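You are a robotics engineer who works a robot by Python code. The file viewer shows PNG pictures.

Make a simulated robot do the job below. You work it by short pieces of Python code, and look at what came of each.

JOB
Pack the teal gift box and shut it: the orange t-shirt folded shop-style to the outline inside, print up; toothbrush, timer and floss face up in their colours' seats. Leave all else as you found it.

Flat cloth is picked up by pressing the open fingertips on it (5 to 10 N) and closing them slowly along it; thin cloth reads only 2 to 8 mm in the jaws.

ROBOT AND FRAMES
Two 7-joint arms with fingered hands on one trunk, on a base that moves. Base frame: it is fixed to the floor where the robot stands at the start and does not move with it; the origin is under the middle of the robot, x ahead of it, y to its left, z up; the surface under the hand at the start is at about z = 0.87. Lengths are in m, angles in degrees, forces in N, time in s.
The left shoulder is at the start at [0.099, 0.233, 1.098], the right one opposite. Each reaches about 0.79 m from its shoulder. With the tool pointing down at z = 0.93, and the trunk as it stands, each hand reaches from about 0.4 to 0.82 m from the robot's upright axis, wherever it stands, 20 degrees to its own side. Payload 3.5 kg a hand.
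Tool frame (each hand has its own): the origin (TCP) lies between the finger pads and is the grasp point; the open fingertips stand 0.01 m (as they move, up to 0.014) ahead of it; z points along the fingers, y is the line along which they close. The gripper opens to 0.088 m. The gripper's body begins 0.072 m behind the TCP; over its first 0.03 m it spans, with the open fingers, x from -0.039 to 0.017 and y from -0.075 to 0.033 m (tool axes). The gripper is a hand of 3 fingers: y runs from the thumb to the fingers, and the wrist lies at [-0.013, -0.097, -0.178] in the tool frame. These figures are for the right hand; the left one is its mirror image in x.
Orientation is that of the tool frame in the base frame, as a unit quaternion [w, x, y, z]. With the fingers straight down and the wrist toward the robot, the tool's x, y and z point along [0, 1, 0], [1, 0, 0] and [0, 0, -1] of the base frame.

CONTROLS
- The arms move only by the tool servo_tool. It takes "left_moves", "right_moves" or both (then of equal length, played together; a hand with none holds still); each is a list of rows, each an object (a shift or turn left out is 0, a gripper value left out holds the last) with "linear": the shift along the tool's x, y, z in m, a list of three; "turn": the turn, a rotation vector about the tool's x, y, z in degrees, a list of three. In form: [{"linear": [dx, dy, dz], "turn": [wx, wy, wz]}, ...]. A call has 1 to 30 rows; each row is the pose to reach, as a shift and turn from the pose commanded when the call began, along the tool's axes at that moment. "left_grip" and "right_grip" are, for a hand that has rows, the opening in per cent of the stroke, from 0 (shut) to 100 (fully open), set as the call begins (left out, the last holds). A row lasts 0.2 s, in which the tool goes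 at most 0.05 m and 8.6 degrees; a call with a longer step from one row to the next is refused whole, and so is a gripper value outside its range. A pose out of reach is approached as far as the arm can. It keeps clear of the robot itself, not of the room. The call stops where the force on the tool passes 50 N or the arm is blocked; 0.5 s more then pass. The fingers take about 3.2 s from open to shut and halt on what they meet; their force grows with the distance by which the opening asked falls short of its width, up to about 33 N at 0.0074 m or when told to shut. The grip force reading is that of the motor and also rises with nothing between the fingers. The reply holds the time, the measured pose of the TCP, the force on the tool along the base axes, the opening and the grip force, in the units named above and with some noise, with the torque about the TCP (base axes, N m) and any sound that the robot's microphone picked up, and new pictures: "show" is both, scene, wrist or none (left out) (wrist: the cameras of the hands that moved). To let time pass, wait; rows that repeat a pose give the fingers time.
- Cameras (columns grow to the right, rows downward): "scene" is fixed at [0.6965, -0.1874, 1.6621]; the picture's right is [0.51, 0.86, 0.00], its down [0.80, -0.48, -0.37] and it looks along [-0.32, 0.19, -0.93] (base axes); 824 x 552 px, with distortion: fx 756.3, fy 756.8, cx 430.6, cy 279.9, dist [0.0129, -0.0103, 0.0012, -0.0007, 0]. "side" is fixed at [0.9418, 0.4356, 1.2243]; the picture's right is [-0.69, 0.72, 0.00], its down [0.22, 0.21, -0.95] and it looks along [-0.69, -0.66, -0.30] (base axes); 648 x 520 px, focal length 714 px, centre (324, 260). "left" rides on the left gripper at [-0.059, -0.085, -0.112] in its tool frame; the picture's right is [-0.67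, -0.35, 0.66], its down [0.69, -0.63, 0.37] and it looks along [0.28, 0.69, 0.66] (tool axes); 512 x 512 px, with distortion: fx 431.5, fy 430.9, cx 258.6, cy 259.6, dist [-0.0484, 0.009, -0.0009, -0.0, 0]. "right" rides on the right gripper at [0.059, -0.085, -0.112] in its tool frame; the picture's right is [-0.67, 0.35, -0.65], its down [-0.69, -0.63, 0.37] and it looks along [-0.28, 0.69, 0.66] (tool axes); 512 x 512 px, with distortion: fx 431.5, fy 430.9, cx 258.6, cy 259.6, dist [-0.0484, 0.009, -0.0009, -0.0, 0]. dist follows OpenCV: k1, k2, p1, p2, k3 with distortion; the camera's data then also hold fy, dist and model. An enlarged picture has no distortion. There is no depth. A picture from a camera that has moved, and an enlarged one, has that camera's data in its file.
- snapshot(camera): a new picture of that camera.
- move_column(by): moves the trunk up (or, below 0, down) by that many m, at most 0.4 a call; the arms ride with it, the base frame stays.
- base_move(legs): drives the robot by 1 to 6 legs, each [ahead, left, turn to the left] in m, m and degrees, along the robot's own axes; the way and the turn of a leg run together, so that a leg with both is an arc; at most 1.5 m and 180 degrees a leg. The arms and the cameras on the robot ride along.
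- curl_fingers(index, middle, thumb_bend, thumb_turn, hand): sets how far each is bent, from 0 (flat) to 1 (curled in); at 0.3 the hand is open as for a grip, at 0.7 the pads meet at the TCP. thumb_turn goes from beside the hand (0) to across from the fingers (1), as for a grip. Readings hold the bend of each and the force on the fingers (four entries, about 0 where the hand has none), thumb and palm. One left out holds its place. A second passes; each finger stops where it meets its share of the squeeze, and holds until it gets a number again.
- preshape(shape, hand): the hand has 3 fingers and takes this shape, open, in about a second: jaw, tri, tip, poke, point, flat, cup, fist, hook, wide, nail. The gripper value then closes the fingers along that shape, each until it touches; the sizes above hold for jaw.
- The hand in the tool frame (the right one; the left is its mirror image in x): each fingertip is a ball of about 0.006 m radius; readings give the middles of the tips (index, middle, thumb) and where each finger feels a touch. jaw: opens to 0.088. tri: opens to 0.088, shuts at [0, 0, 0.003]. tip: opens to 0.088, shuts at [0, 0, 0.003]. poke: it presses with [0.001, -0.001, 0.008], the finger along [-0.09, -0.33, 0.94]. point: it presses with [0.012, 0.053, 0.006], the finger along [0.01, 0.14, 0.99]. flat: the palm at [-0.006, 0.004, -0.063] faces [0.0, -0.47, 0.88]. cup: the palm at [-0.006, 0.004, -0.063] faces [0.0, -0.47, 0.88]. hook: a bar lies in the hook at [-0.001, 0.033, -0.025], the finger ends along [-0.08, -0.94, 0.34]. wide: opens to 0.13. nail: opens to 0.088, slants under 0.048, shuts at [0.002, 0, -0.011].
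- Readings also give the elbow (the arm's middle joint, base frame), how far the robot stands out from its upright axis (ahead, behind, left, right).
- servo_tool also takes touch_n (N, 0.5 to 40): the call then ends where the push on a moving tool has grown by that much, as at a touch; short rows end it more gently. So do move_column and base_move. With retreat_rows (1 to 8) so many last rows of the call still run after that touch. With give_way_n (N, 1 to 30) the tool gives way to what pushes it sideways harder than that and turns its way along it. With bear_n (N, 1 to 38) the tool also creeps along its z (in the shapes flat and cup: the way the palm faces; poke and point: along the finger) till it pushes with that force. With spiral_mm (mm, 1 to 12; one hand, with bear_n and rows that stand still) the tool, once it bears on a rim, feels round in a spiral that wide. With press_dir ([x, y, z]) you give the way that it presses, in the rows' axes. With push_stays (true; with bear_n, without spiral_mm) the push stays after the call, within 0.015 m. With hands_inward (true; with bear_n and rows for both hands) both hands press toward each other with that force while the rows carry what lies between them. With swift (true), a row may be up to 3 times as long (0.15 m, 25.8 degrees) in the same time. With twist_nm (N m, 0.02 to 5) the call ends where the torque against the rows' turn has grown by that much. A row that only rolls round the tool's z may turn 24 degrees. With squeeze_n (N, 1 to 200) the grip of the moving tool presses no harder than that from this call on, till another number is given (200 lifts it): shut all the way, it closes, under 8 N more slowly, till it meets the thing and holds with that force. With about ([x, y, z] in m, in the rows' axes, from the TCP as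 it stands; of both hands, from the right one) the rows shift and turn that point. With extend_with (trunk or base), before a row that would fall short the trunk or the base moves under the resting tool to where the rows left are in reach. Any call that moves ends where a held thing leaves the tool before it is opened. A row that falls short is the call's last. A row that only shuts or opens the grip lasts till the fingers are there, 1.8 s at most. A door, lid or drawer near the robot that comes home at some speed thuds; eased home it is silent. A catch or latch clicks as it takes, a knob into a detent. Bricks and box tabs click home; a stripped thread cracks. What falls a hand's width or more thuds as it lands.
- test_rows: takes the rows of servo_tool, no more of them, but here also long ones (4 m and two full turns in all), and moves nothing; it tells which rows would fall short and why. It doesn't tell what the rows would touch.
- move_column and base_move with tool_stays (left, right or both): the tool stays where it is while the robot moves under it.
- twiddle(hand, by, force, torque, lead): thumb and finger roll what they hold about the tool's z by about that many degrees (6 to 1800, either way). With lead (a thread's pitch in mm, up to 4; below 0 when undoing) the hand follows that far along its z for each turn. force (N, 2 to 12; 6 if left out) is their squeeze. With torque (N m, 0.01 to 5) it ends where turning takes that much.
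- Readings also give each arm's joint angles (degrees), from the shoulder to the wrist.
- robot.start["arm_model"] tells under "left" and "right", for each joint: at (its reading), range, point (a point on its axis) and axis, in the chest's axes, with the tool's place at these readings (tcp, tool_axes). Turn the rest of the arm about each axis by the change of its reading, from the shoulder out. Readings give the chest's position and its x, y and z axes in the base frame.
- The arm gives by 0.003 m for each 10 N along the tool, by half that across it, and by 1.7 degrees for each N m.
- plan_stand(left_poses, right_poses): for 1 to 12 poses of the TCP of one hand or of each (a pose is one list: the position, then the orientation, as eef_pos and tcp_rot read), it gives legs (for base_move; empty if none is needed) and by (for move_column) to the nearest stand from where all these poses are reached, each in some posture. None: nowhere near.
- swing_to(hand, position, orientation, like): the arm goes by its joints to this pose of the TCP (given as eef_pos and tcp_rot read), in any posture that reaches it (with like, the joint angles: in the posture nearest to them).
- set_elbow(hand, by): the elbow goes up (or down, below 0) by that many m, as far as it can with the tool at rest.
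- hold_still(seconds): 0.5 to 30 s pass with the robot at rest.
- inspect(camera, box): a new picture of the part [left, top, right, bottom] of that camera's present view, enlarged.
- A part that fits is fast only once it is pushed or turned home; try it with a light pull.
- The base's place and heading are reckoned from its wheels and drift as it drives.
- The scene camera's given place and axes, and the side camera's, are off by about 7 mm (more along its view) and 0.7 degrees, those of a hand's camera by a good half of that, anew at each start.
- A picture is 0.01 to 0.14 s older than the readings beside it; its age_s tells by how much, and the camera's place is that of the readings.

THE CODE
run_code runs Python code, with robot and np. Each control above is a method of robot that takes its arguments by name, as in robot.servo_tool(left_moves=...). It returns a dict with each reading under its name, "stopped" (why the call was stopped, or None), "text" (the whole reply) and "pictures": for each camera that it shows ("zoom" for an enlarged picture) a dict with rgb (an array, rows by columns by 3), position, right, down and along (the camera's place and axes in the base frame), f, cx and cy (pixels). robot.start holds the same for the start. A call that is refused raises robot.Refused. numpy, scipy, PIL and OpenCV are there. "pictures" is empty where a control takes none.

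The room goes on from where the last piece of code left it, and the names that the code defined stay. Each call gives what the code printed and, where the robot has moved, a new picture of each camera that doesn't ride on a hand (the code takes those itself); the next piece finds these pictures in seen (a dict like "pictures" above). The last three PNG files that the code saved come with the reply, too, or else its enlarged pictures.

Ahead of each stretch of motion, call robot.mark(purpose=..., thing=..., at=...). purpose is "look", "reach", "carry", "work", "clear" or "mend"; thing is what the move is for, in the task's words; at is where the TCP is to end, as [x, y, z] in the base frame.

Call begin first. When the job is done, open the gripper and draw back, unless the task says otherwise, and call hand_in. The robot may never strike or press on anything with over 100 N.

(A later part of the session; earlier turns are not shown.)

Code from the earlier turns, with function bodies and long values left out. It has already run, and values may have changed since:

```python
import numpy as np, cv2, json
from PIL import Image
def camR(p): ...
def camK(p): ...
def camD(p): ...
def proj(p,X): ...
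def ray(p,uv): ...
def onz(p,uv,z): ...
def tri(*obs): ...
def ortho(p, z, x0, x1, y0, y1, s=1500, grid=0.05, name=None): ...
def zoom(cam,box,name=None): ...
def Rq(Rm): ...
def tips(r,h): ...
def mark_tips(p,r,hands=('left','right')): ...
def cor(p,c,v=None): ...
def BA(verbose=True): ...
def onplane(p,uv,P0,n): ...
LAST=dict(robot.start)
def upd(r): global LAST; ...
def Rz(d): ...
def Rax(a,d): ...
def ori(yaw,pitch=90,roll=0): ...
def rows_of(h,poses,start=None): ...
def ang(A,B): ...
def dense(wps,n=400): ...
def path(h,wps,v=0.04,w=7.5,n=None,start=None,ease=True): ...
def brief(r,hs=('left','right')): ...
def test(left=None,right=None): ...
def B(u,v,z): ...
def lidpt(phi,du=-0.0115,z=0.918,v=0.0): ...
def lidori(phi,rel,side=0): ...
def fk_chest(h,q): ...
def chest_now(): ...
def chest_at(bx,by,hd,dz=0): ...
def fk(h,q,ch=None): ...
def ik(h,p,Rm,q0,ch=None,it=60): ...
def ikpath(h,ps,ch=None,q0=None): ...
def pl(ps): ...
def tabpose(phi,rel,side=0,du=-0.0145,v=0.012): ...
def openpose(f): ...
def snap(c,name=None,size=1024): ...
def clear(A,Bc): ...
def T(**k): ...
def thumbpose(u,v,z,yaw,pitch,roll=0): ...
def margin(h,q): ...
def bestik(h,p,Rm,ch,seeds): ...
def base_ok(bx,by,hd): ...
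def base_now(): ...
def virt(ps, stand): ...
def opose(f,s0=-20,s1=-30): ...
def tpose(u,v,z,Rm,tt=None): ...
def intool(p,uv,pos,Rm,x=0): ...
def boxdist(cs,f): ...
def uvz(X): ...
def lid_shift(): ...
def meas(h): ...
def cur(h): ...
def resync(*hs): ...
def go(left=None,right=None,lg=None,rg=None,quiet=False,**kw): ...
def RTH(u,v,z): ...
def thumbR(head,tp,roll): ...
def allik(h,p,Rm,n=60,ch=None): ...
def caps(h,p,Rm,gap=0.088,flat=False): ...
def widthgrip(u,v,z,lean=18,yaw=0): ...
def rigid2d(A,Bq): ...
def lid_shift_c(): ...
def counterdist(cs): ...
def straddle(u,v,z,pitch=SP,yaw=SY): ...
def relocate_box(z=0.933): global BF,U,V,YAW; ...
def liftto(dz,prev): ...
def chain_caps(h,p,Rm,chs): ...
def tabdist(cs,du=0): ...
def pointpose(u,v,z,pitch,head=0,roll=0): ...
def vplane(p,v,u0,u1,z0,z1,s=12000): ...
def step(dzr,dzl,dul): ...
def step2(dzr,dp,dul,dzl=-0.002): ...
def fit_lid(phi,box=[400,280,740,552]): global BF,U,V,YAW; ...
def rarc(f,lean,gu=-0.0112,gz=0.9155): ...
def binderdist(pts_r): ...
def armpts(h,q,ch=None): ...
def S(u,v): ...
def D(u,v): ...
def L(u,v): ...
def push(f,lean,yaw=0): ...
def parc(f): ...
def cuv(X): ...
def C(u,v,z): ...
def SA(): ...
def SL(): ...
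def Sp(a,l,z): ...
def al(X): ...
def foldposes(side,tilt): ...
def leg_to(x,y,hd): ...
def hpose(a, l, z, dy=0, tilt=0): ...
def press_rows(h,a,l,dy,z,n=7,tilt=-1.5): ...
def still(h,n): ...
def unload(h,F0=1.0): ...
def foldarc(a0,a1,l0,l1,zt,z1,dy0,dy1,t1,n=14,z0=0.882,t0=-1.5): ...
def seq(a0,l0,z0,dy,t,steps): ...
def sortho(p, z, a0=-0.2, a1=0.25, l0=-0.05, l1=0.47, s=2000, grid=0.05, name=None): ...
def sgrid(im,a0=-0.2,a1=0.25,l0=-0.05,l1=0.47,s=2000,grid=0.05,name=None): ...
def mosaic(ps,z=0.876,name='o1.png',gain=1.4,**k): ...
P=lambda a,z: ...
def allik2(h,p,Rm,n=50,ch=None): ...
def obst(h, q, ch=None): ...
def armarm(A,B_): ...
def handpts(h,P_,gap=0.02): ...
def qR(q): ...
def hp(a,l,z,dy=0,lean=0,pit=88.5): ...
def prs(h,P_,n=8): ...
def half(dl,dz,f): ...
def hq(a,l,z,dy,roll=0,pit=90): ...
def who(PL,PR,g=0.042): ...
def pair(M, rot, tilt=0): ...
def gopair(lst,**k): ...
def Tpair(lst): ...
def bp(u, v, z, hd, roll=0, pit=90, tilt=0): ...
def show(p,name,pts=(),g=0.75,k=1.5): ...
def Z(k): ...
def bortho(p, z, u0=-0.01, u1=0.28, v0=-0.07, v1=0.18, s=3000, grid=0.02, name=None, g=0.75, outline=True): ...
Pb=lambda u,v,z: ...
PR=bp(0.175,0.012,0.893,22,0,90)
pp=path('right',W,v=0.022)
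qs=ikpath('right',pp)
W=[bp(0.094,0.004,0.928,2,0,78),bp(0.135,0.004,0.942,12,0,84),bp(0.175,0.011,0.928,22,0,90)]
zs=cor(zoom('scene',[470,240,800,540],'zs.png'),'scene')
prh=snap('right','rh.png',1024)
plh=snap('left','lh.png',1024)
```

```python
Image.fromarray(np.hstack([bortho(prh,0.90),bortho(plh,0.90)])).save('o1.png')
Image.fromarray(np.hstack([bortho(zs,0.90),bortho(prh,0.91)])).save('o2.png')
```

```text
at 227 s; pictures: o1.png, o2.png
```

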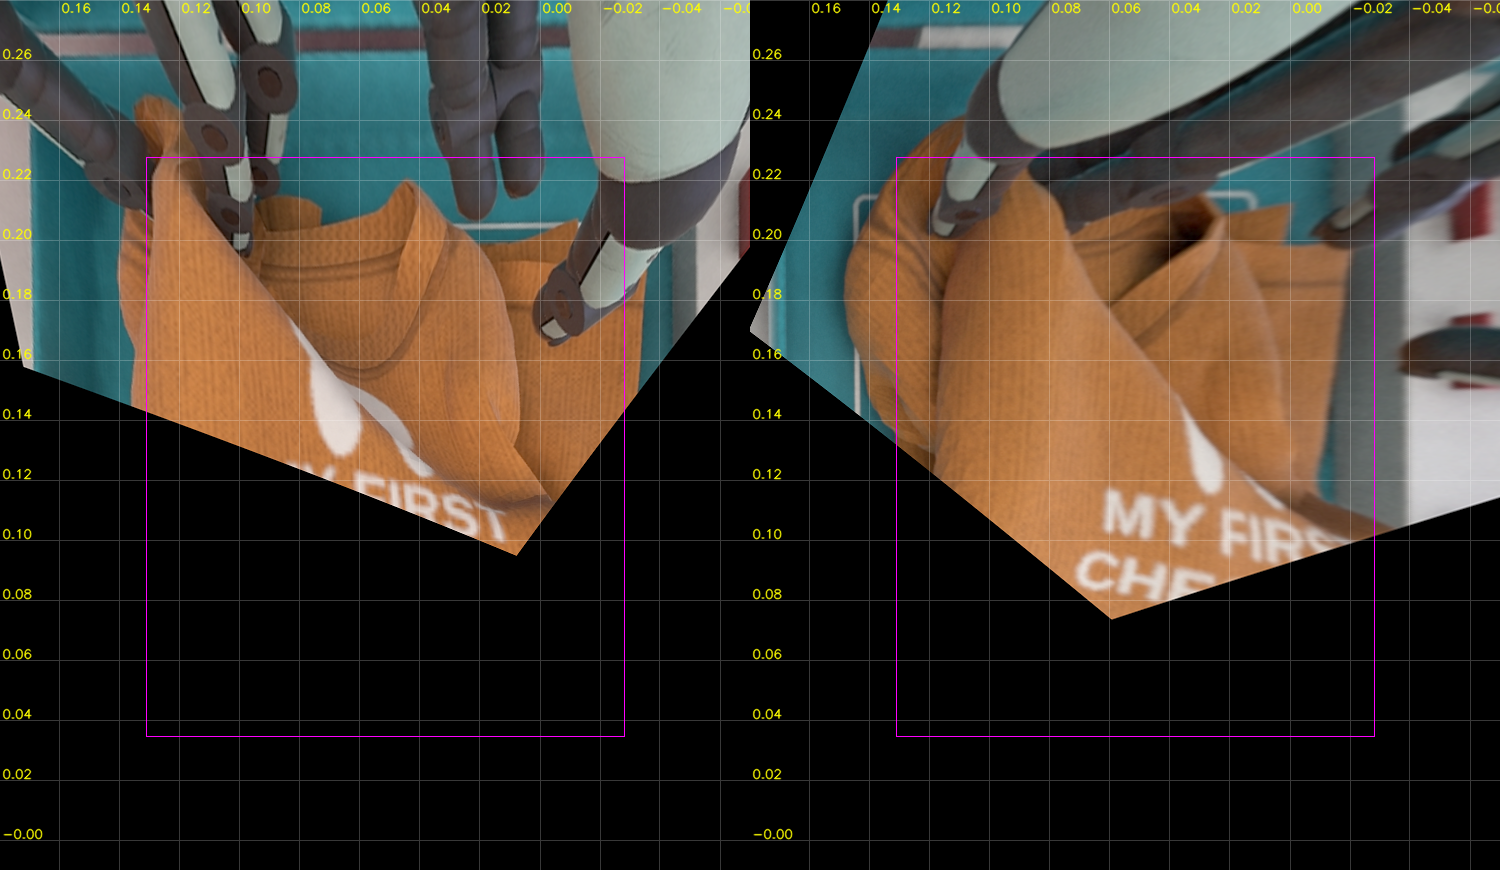

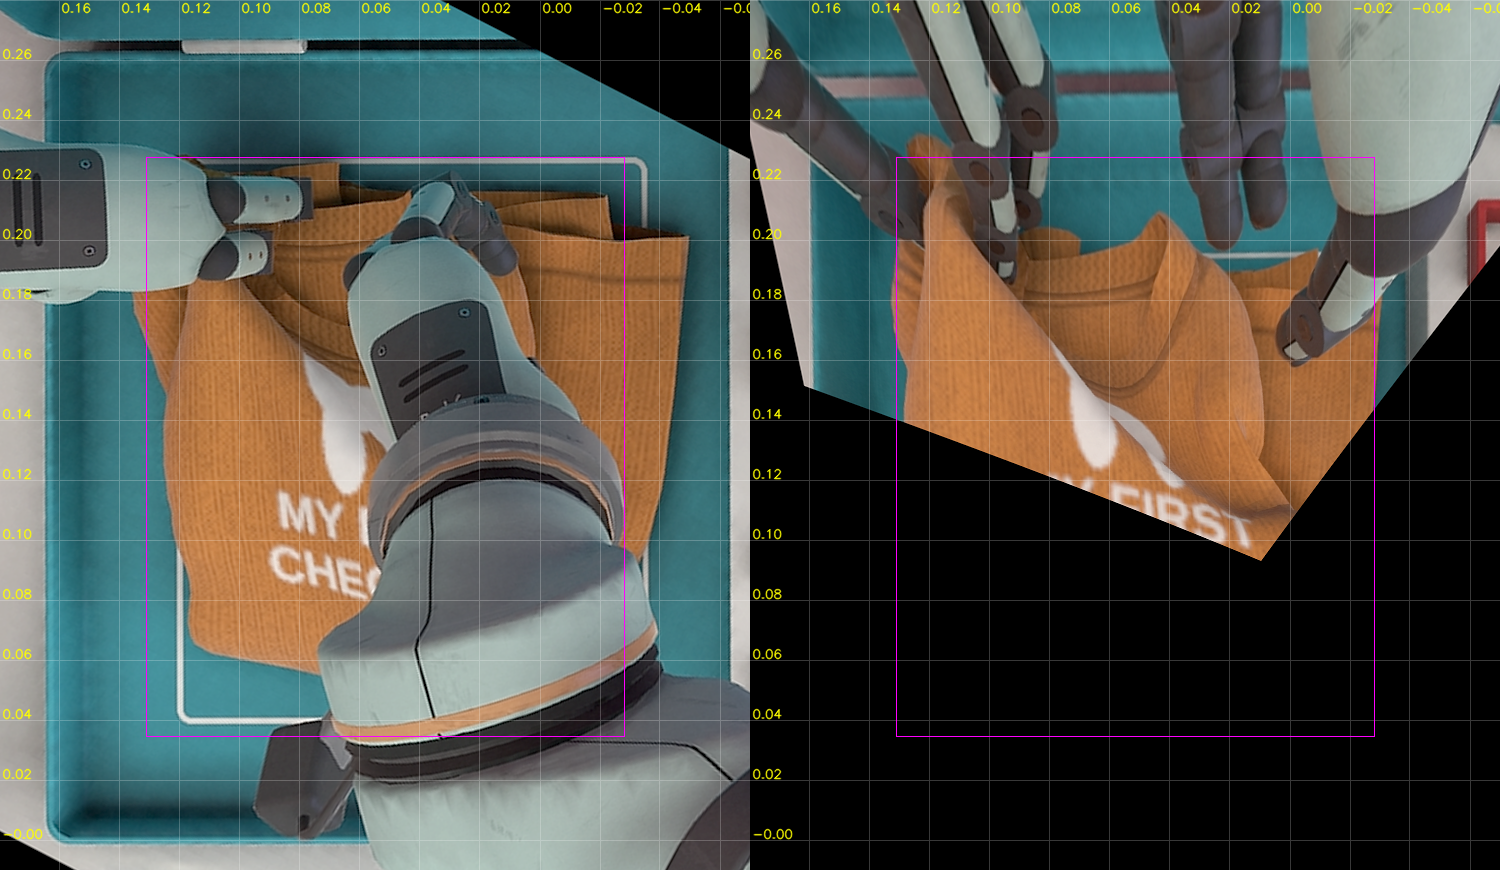

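```python
for hd in (8,15,22):
    print(hd,who(meas('left'),bp(0.170,0.018,0.889,hd,0,90),0.026),who(meas('left'),bp(0.170,0.018,0.889,hd,0,90),0.002))
PR=bp(0.169,0.018,0.893,14,0,90)
robot.mark(purpose='reach',thing='orange t-shirt',at=[float(x) for x in PR[0]])
pp=path('right',[bp(0.170,0.017,0.912,15,0,90),PR],n=4,ease=False)+[PR]*7
r=go(right=pp,bear_n=8)
print(uvz(meas('right')[0]),[uvz(t) for t in tips(LAST,'right')])
zs=cor(zoom('scene',[470,240,800,540],'zs.png'),'scene')
prh=snap('right','rh.png',1024)
plh=snap('left','lh.png',1024)
```

```text
8 (0.017, 'index', 'index') (0.015, 'index', 'index')
15 (0.013, 'index', 'index') (0.011, 'index', 'index')
22 (0.009, 'index', 'index') (0.007, 'index', 'index')
t 229.1 stopped: None
  right [0.6649 0.0232 0.889 ] F [0.0, -2.5, 6.9] gap 0.0264 grip 0.1 ff [0.0, 0.0, 0.0, 0.0, 0.1, 0.1] q [121.0, 45.0, -110.7, 105.8, 76.2, -51.0, 95.9]
  > right joints allow a turn about the tool's z of: [100.0, -20.0]
  (resync right 0.0041 0.6 )
[0.1696 0.0172 0.889 ] [array([0.1859, 0.028 , 0.8864]), array([0.1895, 0.0142, 0.8865]), array([0.1512, 0.0112, 0.8864])]
at 229 s; pictures: scene, side, zs.png, rh.png, lh.png
```

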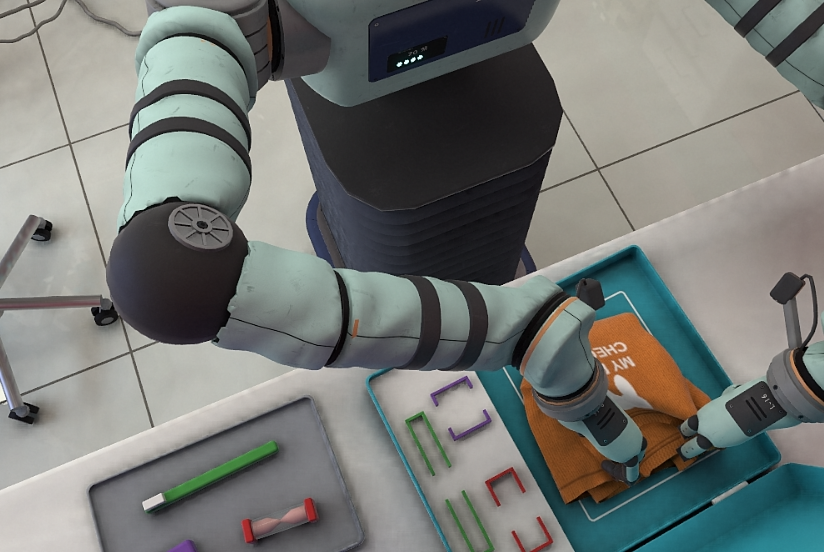

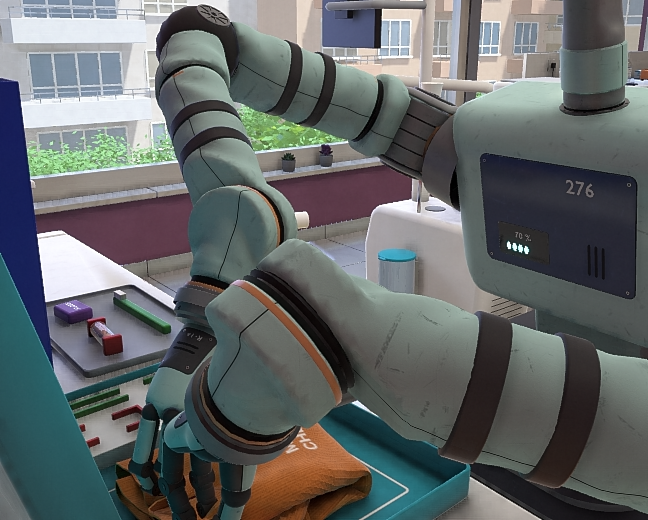

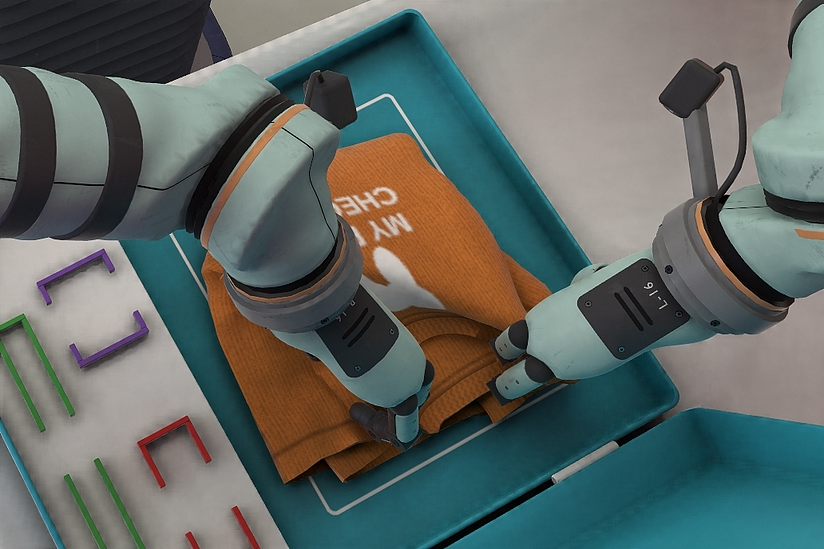

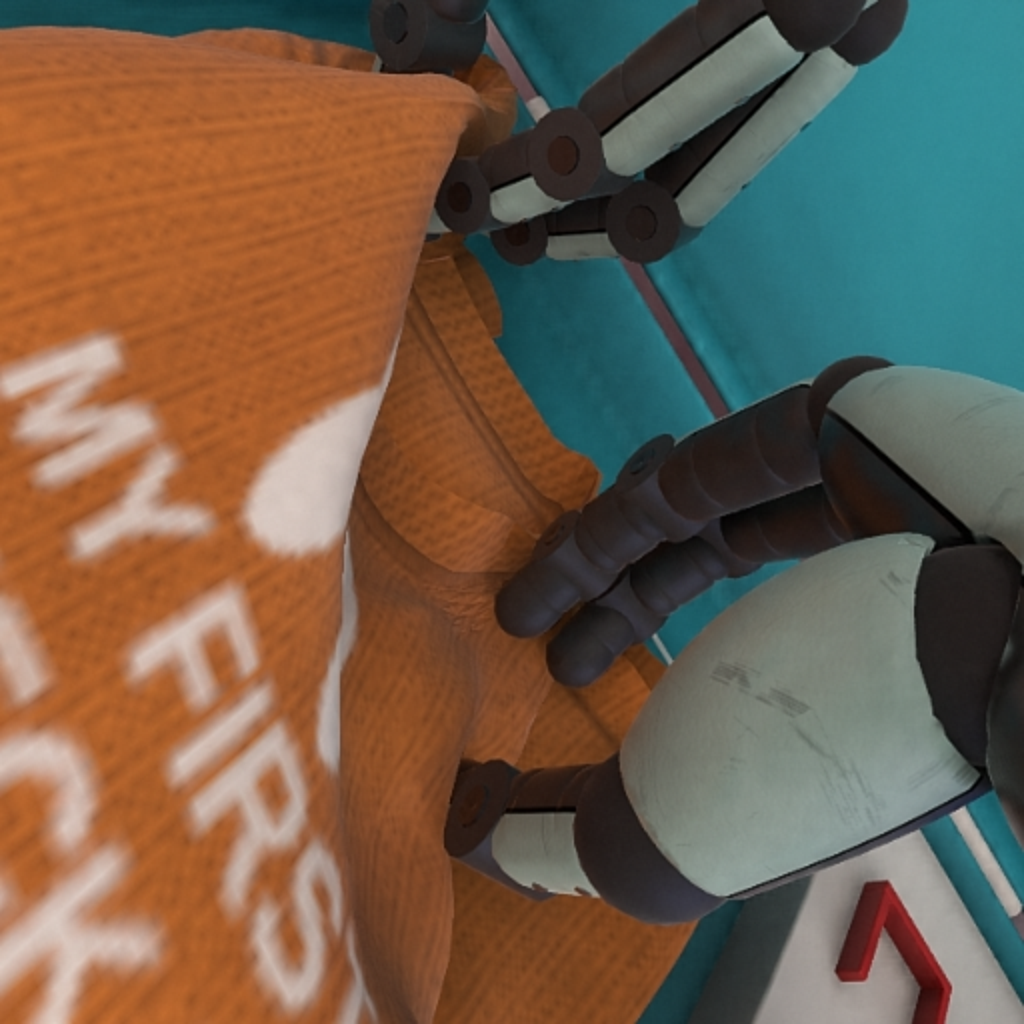

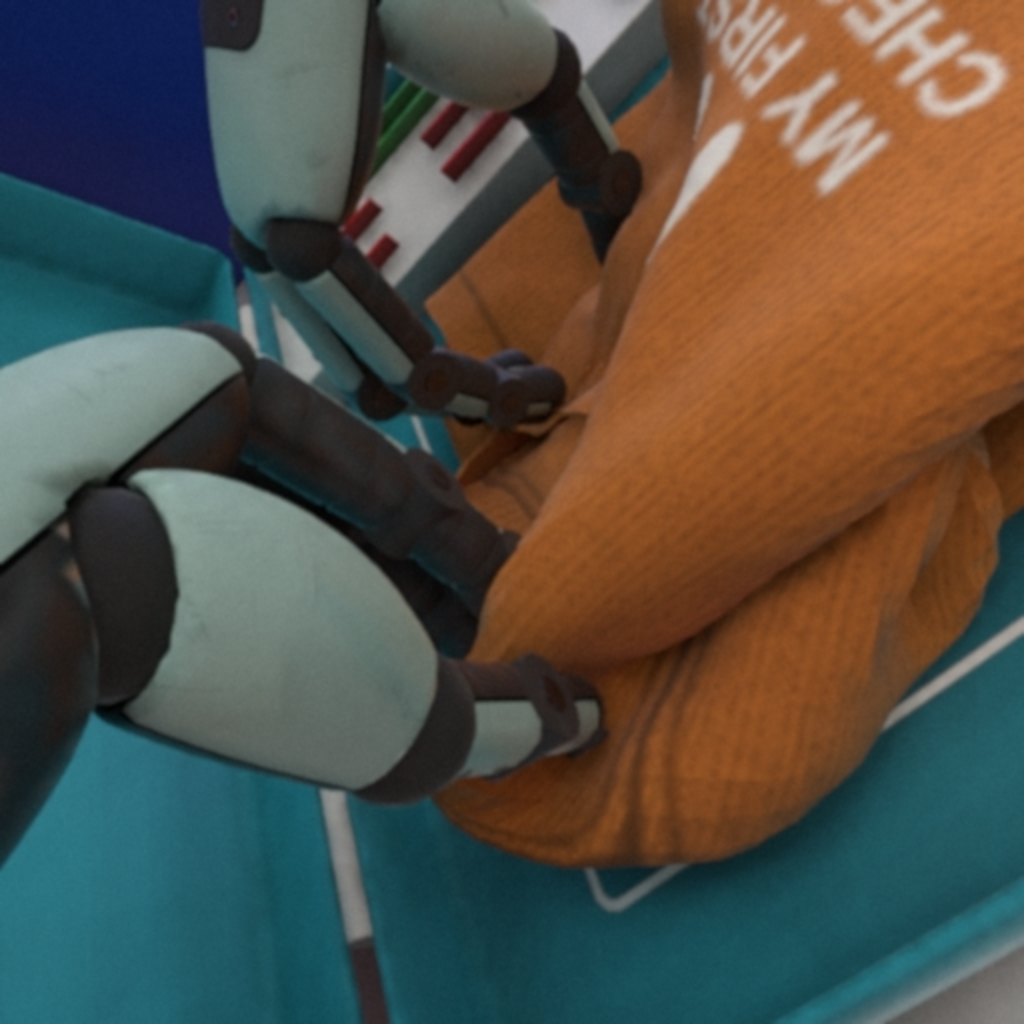

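```python
robot.mark(purpose='work',thing='orange t-shirt',at=[float(x) for x in B(0.175,0.012,0.92)])
r=go(right=still('right',6),rg=0,bear_n=7,squeeze_n=15)
unload('right')
P1=bp(0.174,0.012,0.92,14,0,90)
r=go(right=path('right',[P1],v=0.013))
zs=cor(zoom('scene',[470,240,800,540],'zs.png'),'scene')
prh=snap('right','rh.png',1024)
plh=snap('left','lh.png',1024)
```

```text
t 232.1 stopped: None
  right [0.6655 0.0234 0.889 ] F [0.7, -1.8, 6.8] gap 0.0 grip 15.0 ff [0.1, 0.0, 0.0, 0.0, 0.1, 0.1] q [120.9, 45.0, -110.7, 105.8, 75.9, -51.0, 96.2]
  > right joints allow a turn about the tool's z of: [100.0, -20.0]
  (resync right 0.0006 0.2 )
t 233.4 stopped: None
  right [0.6684 0.0182 0.9185] F [-1.4, 0.1, -2.3] gap 0.0 grip 15.2 ff [0.0, 0.0, 0.0, 0.1, 0.0, 0.1] q [124.0, 47.5, -109.9, 105.4, 83.4, -50.5, 89.0]
  > right joints allow a turn about the tool's z of: [100.0, -130.0]
at 234 s; pictures: scene, side, zs.png, rh.png, lh.png
```

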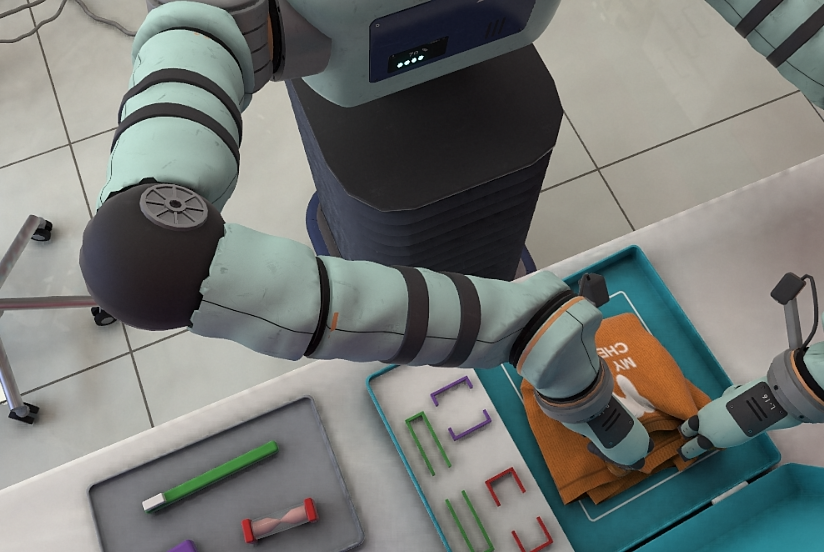

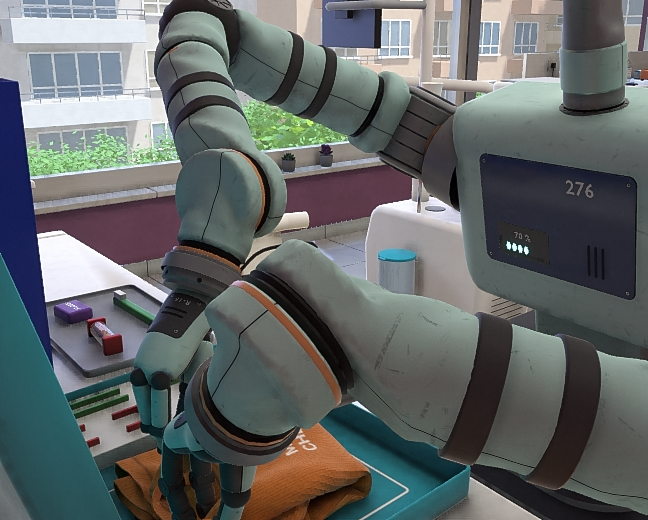

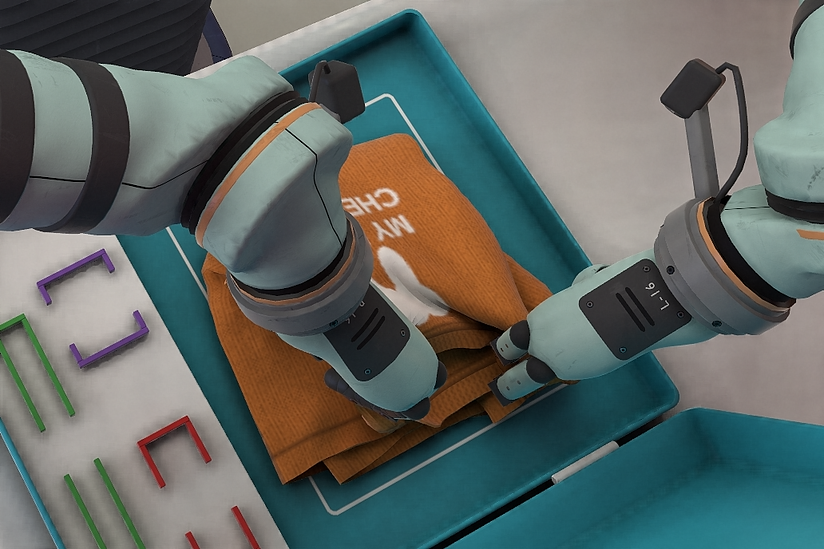

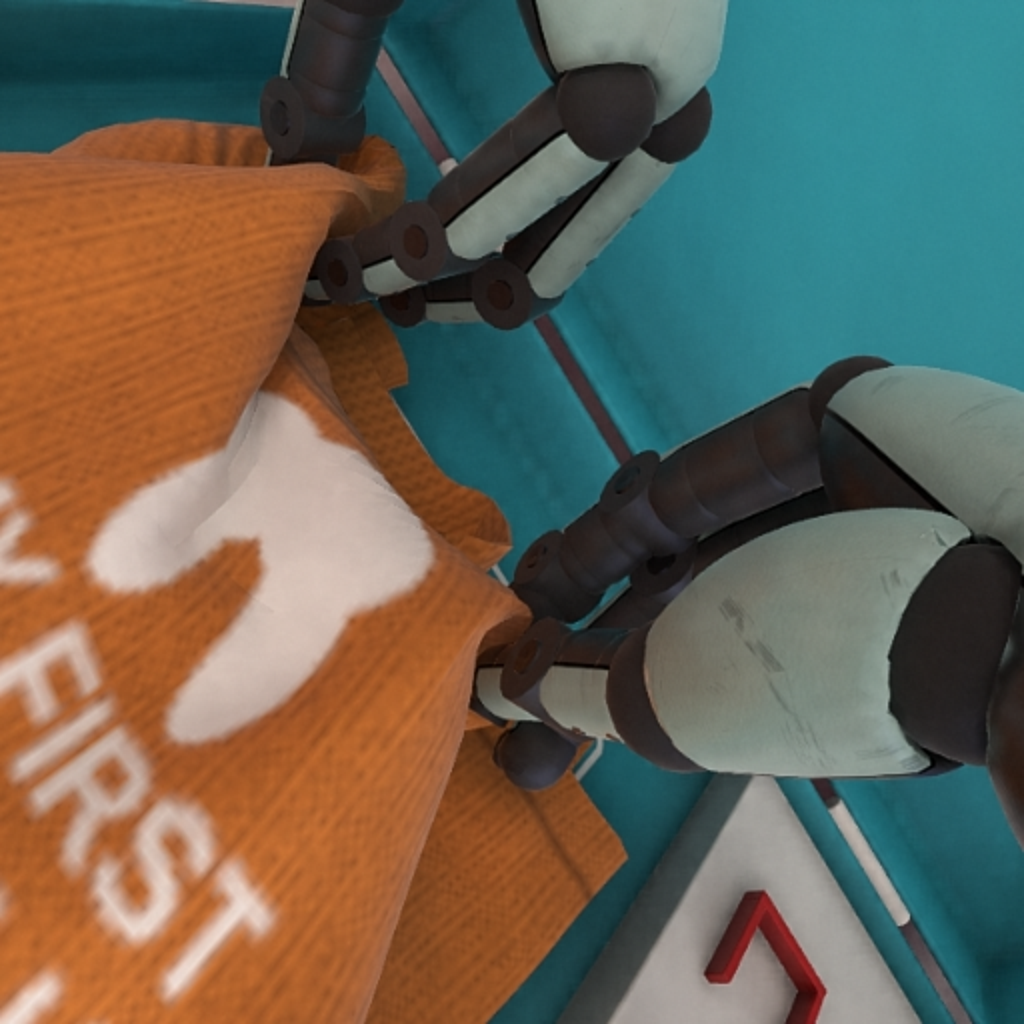

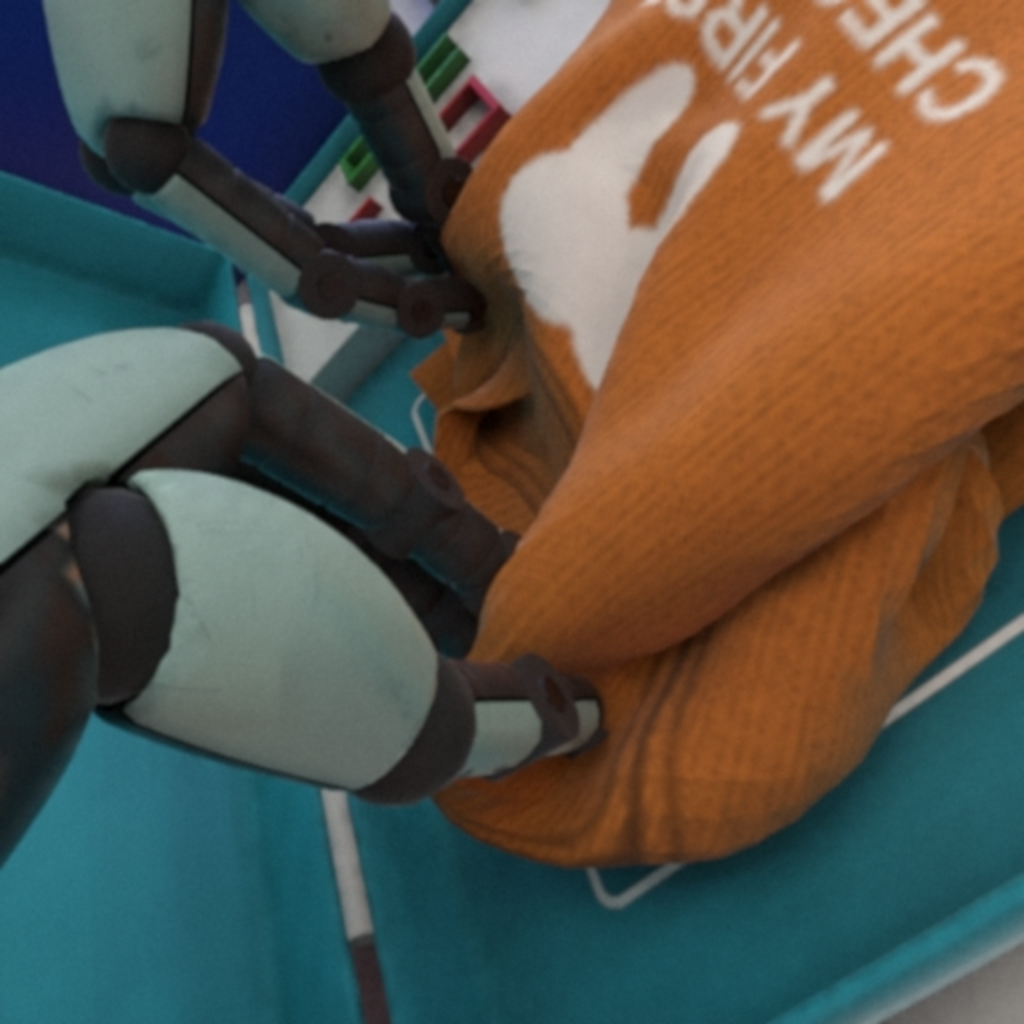

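```python
robot.mark(purpose='work',thing='orange t-shirt',at=[float(x) for x in B(0.182,-0.014,0.915)])
pr=path('right',[bp(0.180,-0.002,0.932,14,0,90),bp(0.184,-0.016,0.922,14,0,90)],n=6)
pL=path('left',[bp(0.201,0.100,0.922,-90,0,89.5),bp(0.199,0.094,0.914,-90,0,89.5)],n=6)
print(min(who(a,b,0.002)[0] for a,b in zip(pL,pr)))
r=go(left=pL,right=pr)
zs=cor(zoom('scene',[470,240,800,540],'zs.png'),'scene')
prh=snap('right','rh.png',1024)
plh=snap('left','lh.png',1024)
```

```text
0.021
t 236.2 stopped: None
  left [0.7005 0.0975 0.9132] F [0.5, 1.6, 0.7] gap 0.0009 grip 14.8 ff [0.0, 0.1, 0.0, 0.0, 0.1, 0.1] q [79.5, 42.2, -47.2, 81.4, 119.2, -86.5, -7.9]
  right [ 0.6755 -0.0101  0.9207] F [0.0, 1.2, -0.1] gap 0.0 grip 15.2 ff [0.1, 0.0, 0.1, 0.0, 0.0, 0.0] q [122.9, 51.6, -110.1, 105.2, 84.3, -48.9, 83.5]
  > left joints allow a turn about the tool's z of: [70.0, -130.0]
  > right joints allow a turn about the tool's z of: [110.0, -120.0]
at 236 s; pictures: scene, side, zs.png, rh.png, lh.png
```

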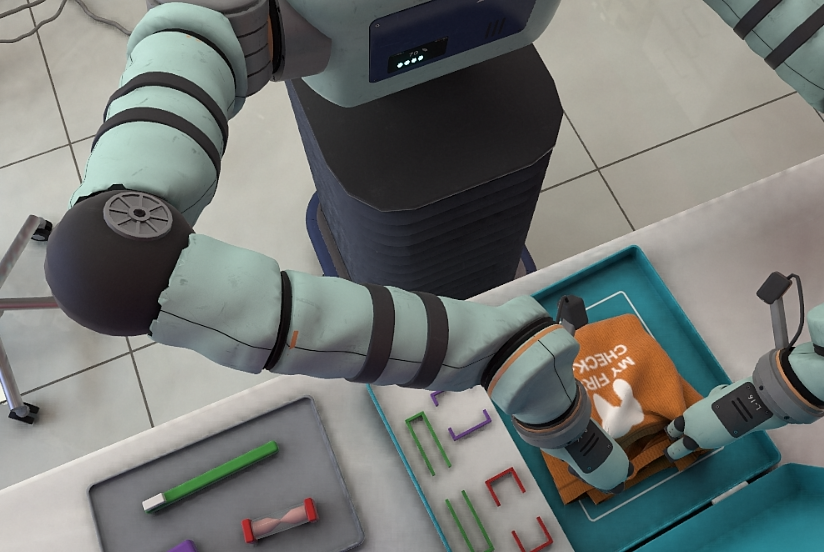

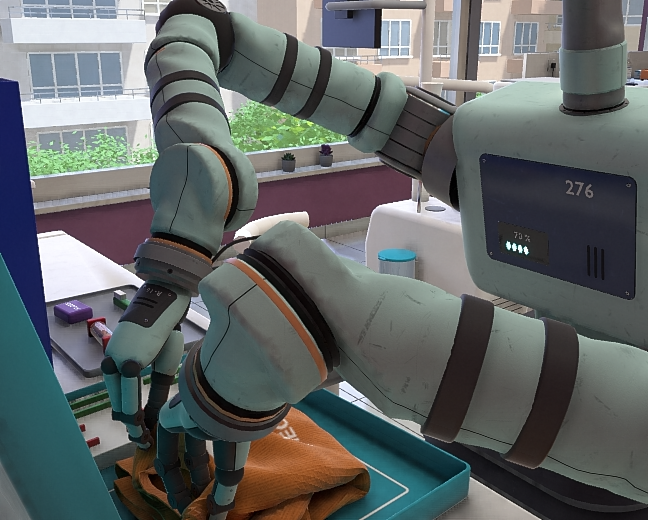

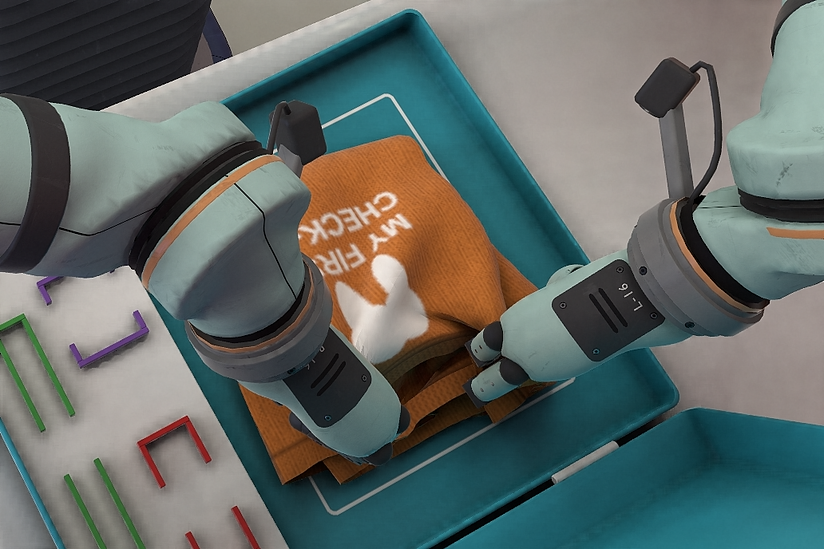

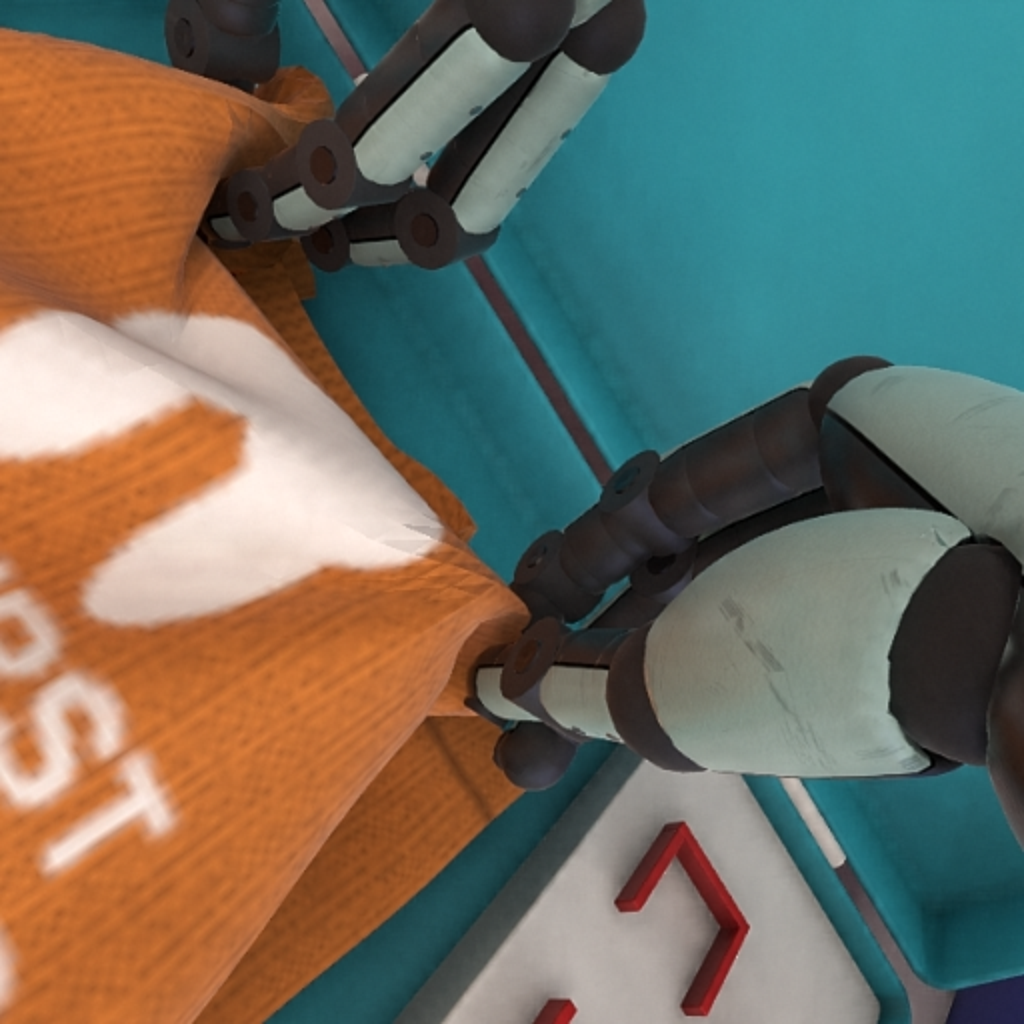

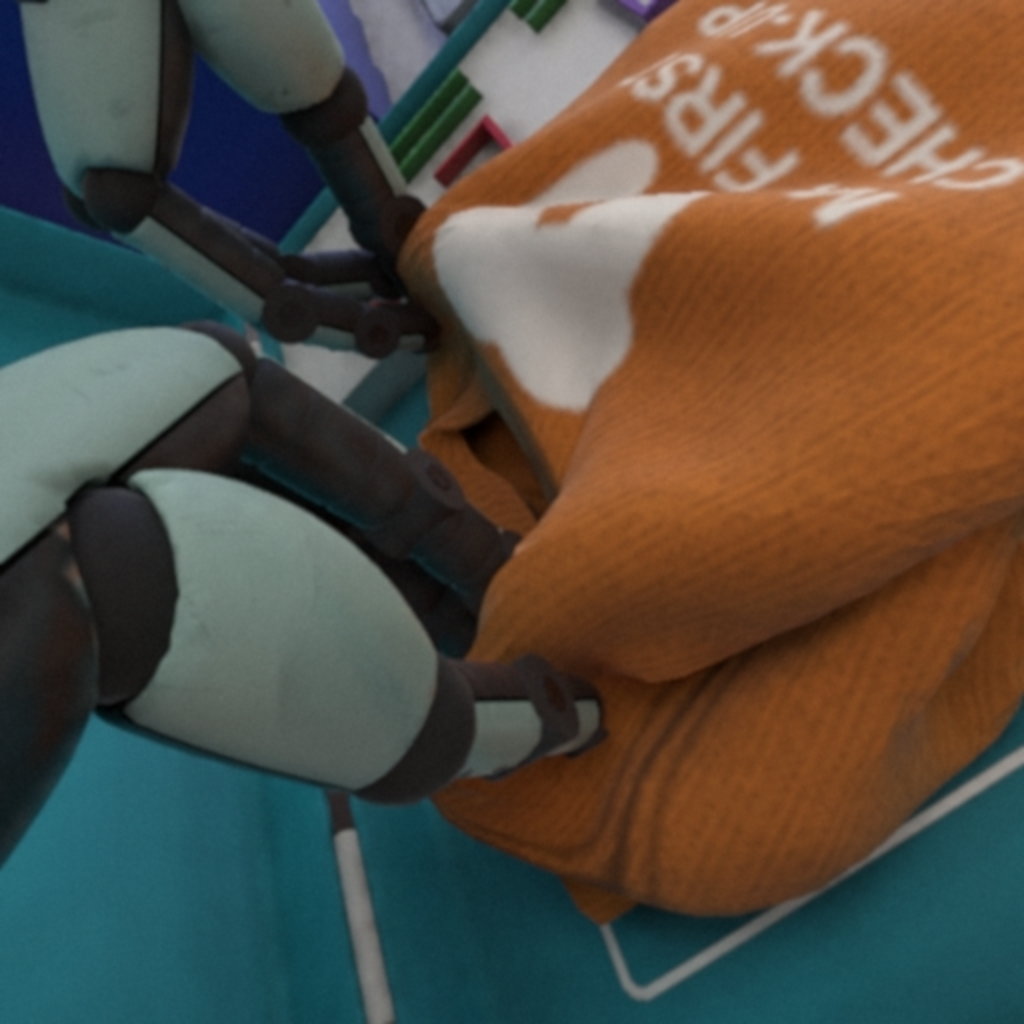

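```python
Image.fromarray(np.hstack([bortho(zs,0.905),bortho(plh,0.885)])).save('o1.png')
zz=cor(zoom('side',[80,340,480,520],'zd.png'),'side')
```

```text
at 236 s; pictures: o1.png, zd.png
```

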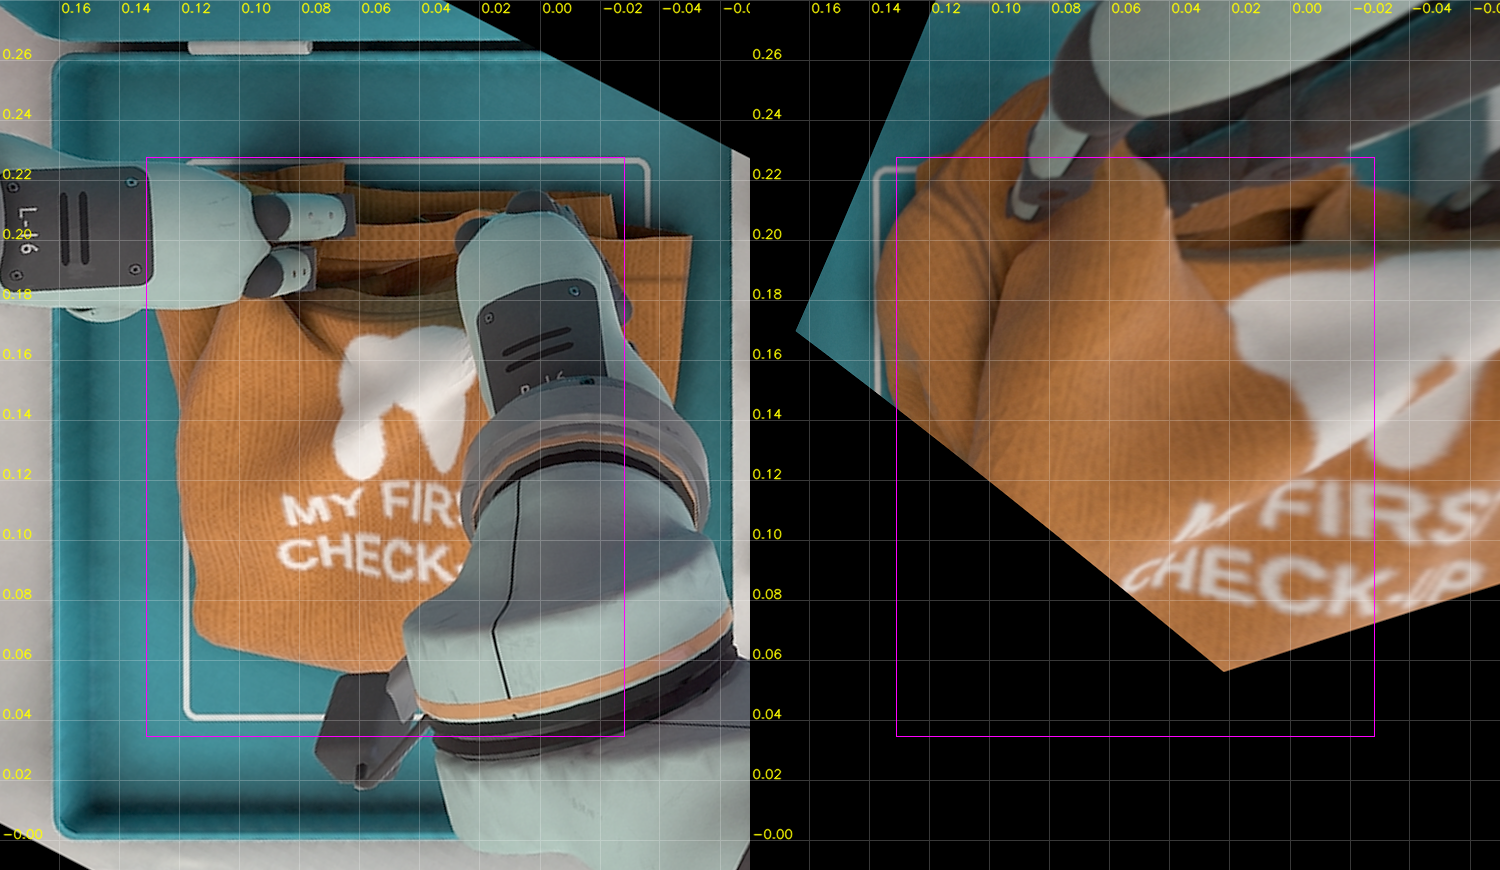

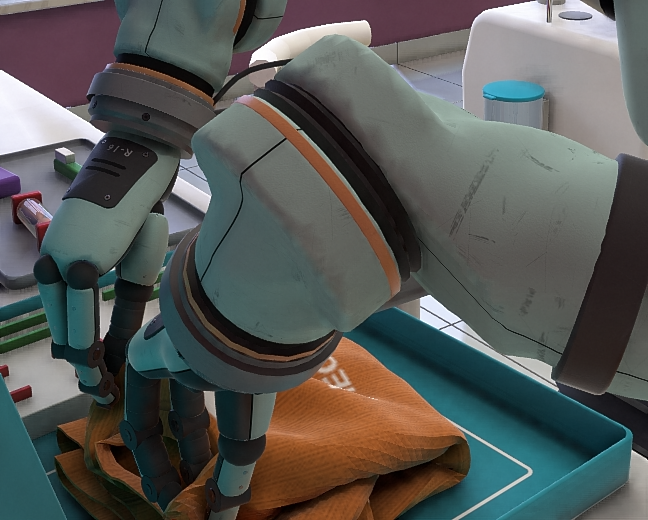

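```python
robot.mark(purpose='carry',thing='orange t-shirt',at=[float(x) for x in B(0.181,-0.012,0.897)])
PRd=bp(0.181,-0.013,0.897,14,0,90); PLd=bp(0.196,0.098,0.897,-90,0,89.5)
r=go(left=path('left',[PLd],n=4),right=path('right',[PRd],n=4))
zs=cor(zoom('scene',[470,240,800,540],'zs.png'),'scene')
prh=snap('right','rh.png',1024)
plh=snap('left','lh.png',1024)
```

```text
t 237.5 stopped: None
  left [0.698  0.102  0.8964] F [1.2, -0.7, 2.0] gap 0.0009 grip 14.9 ff [0.0, 0.0, 0.0, 0.0, 0.0, 0.0] q [77.2, 42.4, -47.2, 82.4, 117.6, -85.1, -9.1]
  right [ 0.6726 -0.0068  0.8956] F [0.3, -0.3, 0.8] gap 0.0 grip 15.5 ff [0.1, 0.0, 0.1, 0.1, 0.1, 0.0] q [119.9, 50.1, -110.2, 105.6, 78.8, -48.7, 87.7]
  > left joints allow a turn about the tool's z of: [70.0, -130.0]
  > right joints allow a turn about the tool's z of: [110.0, -20.0]
at 237 s; pictures: scene, side, zs.png, rh.png, lh.png
```

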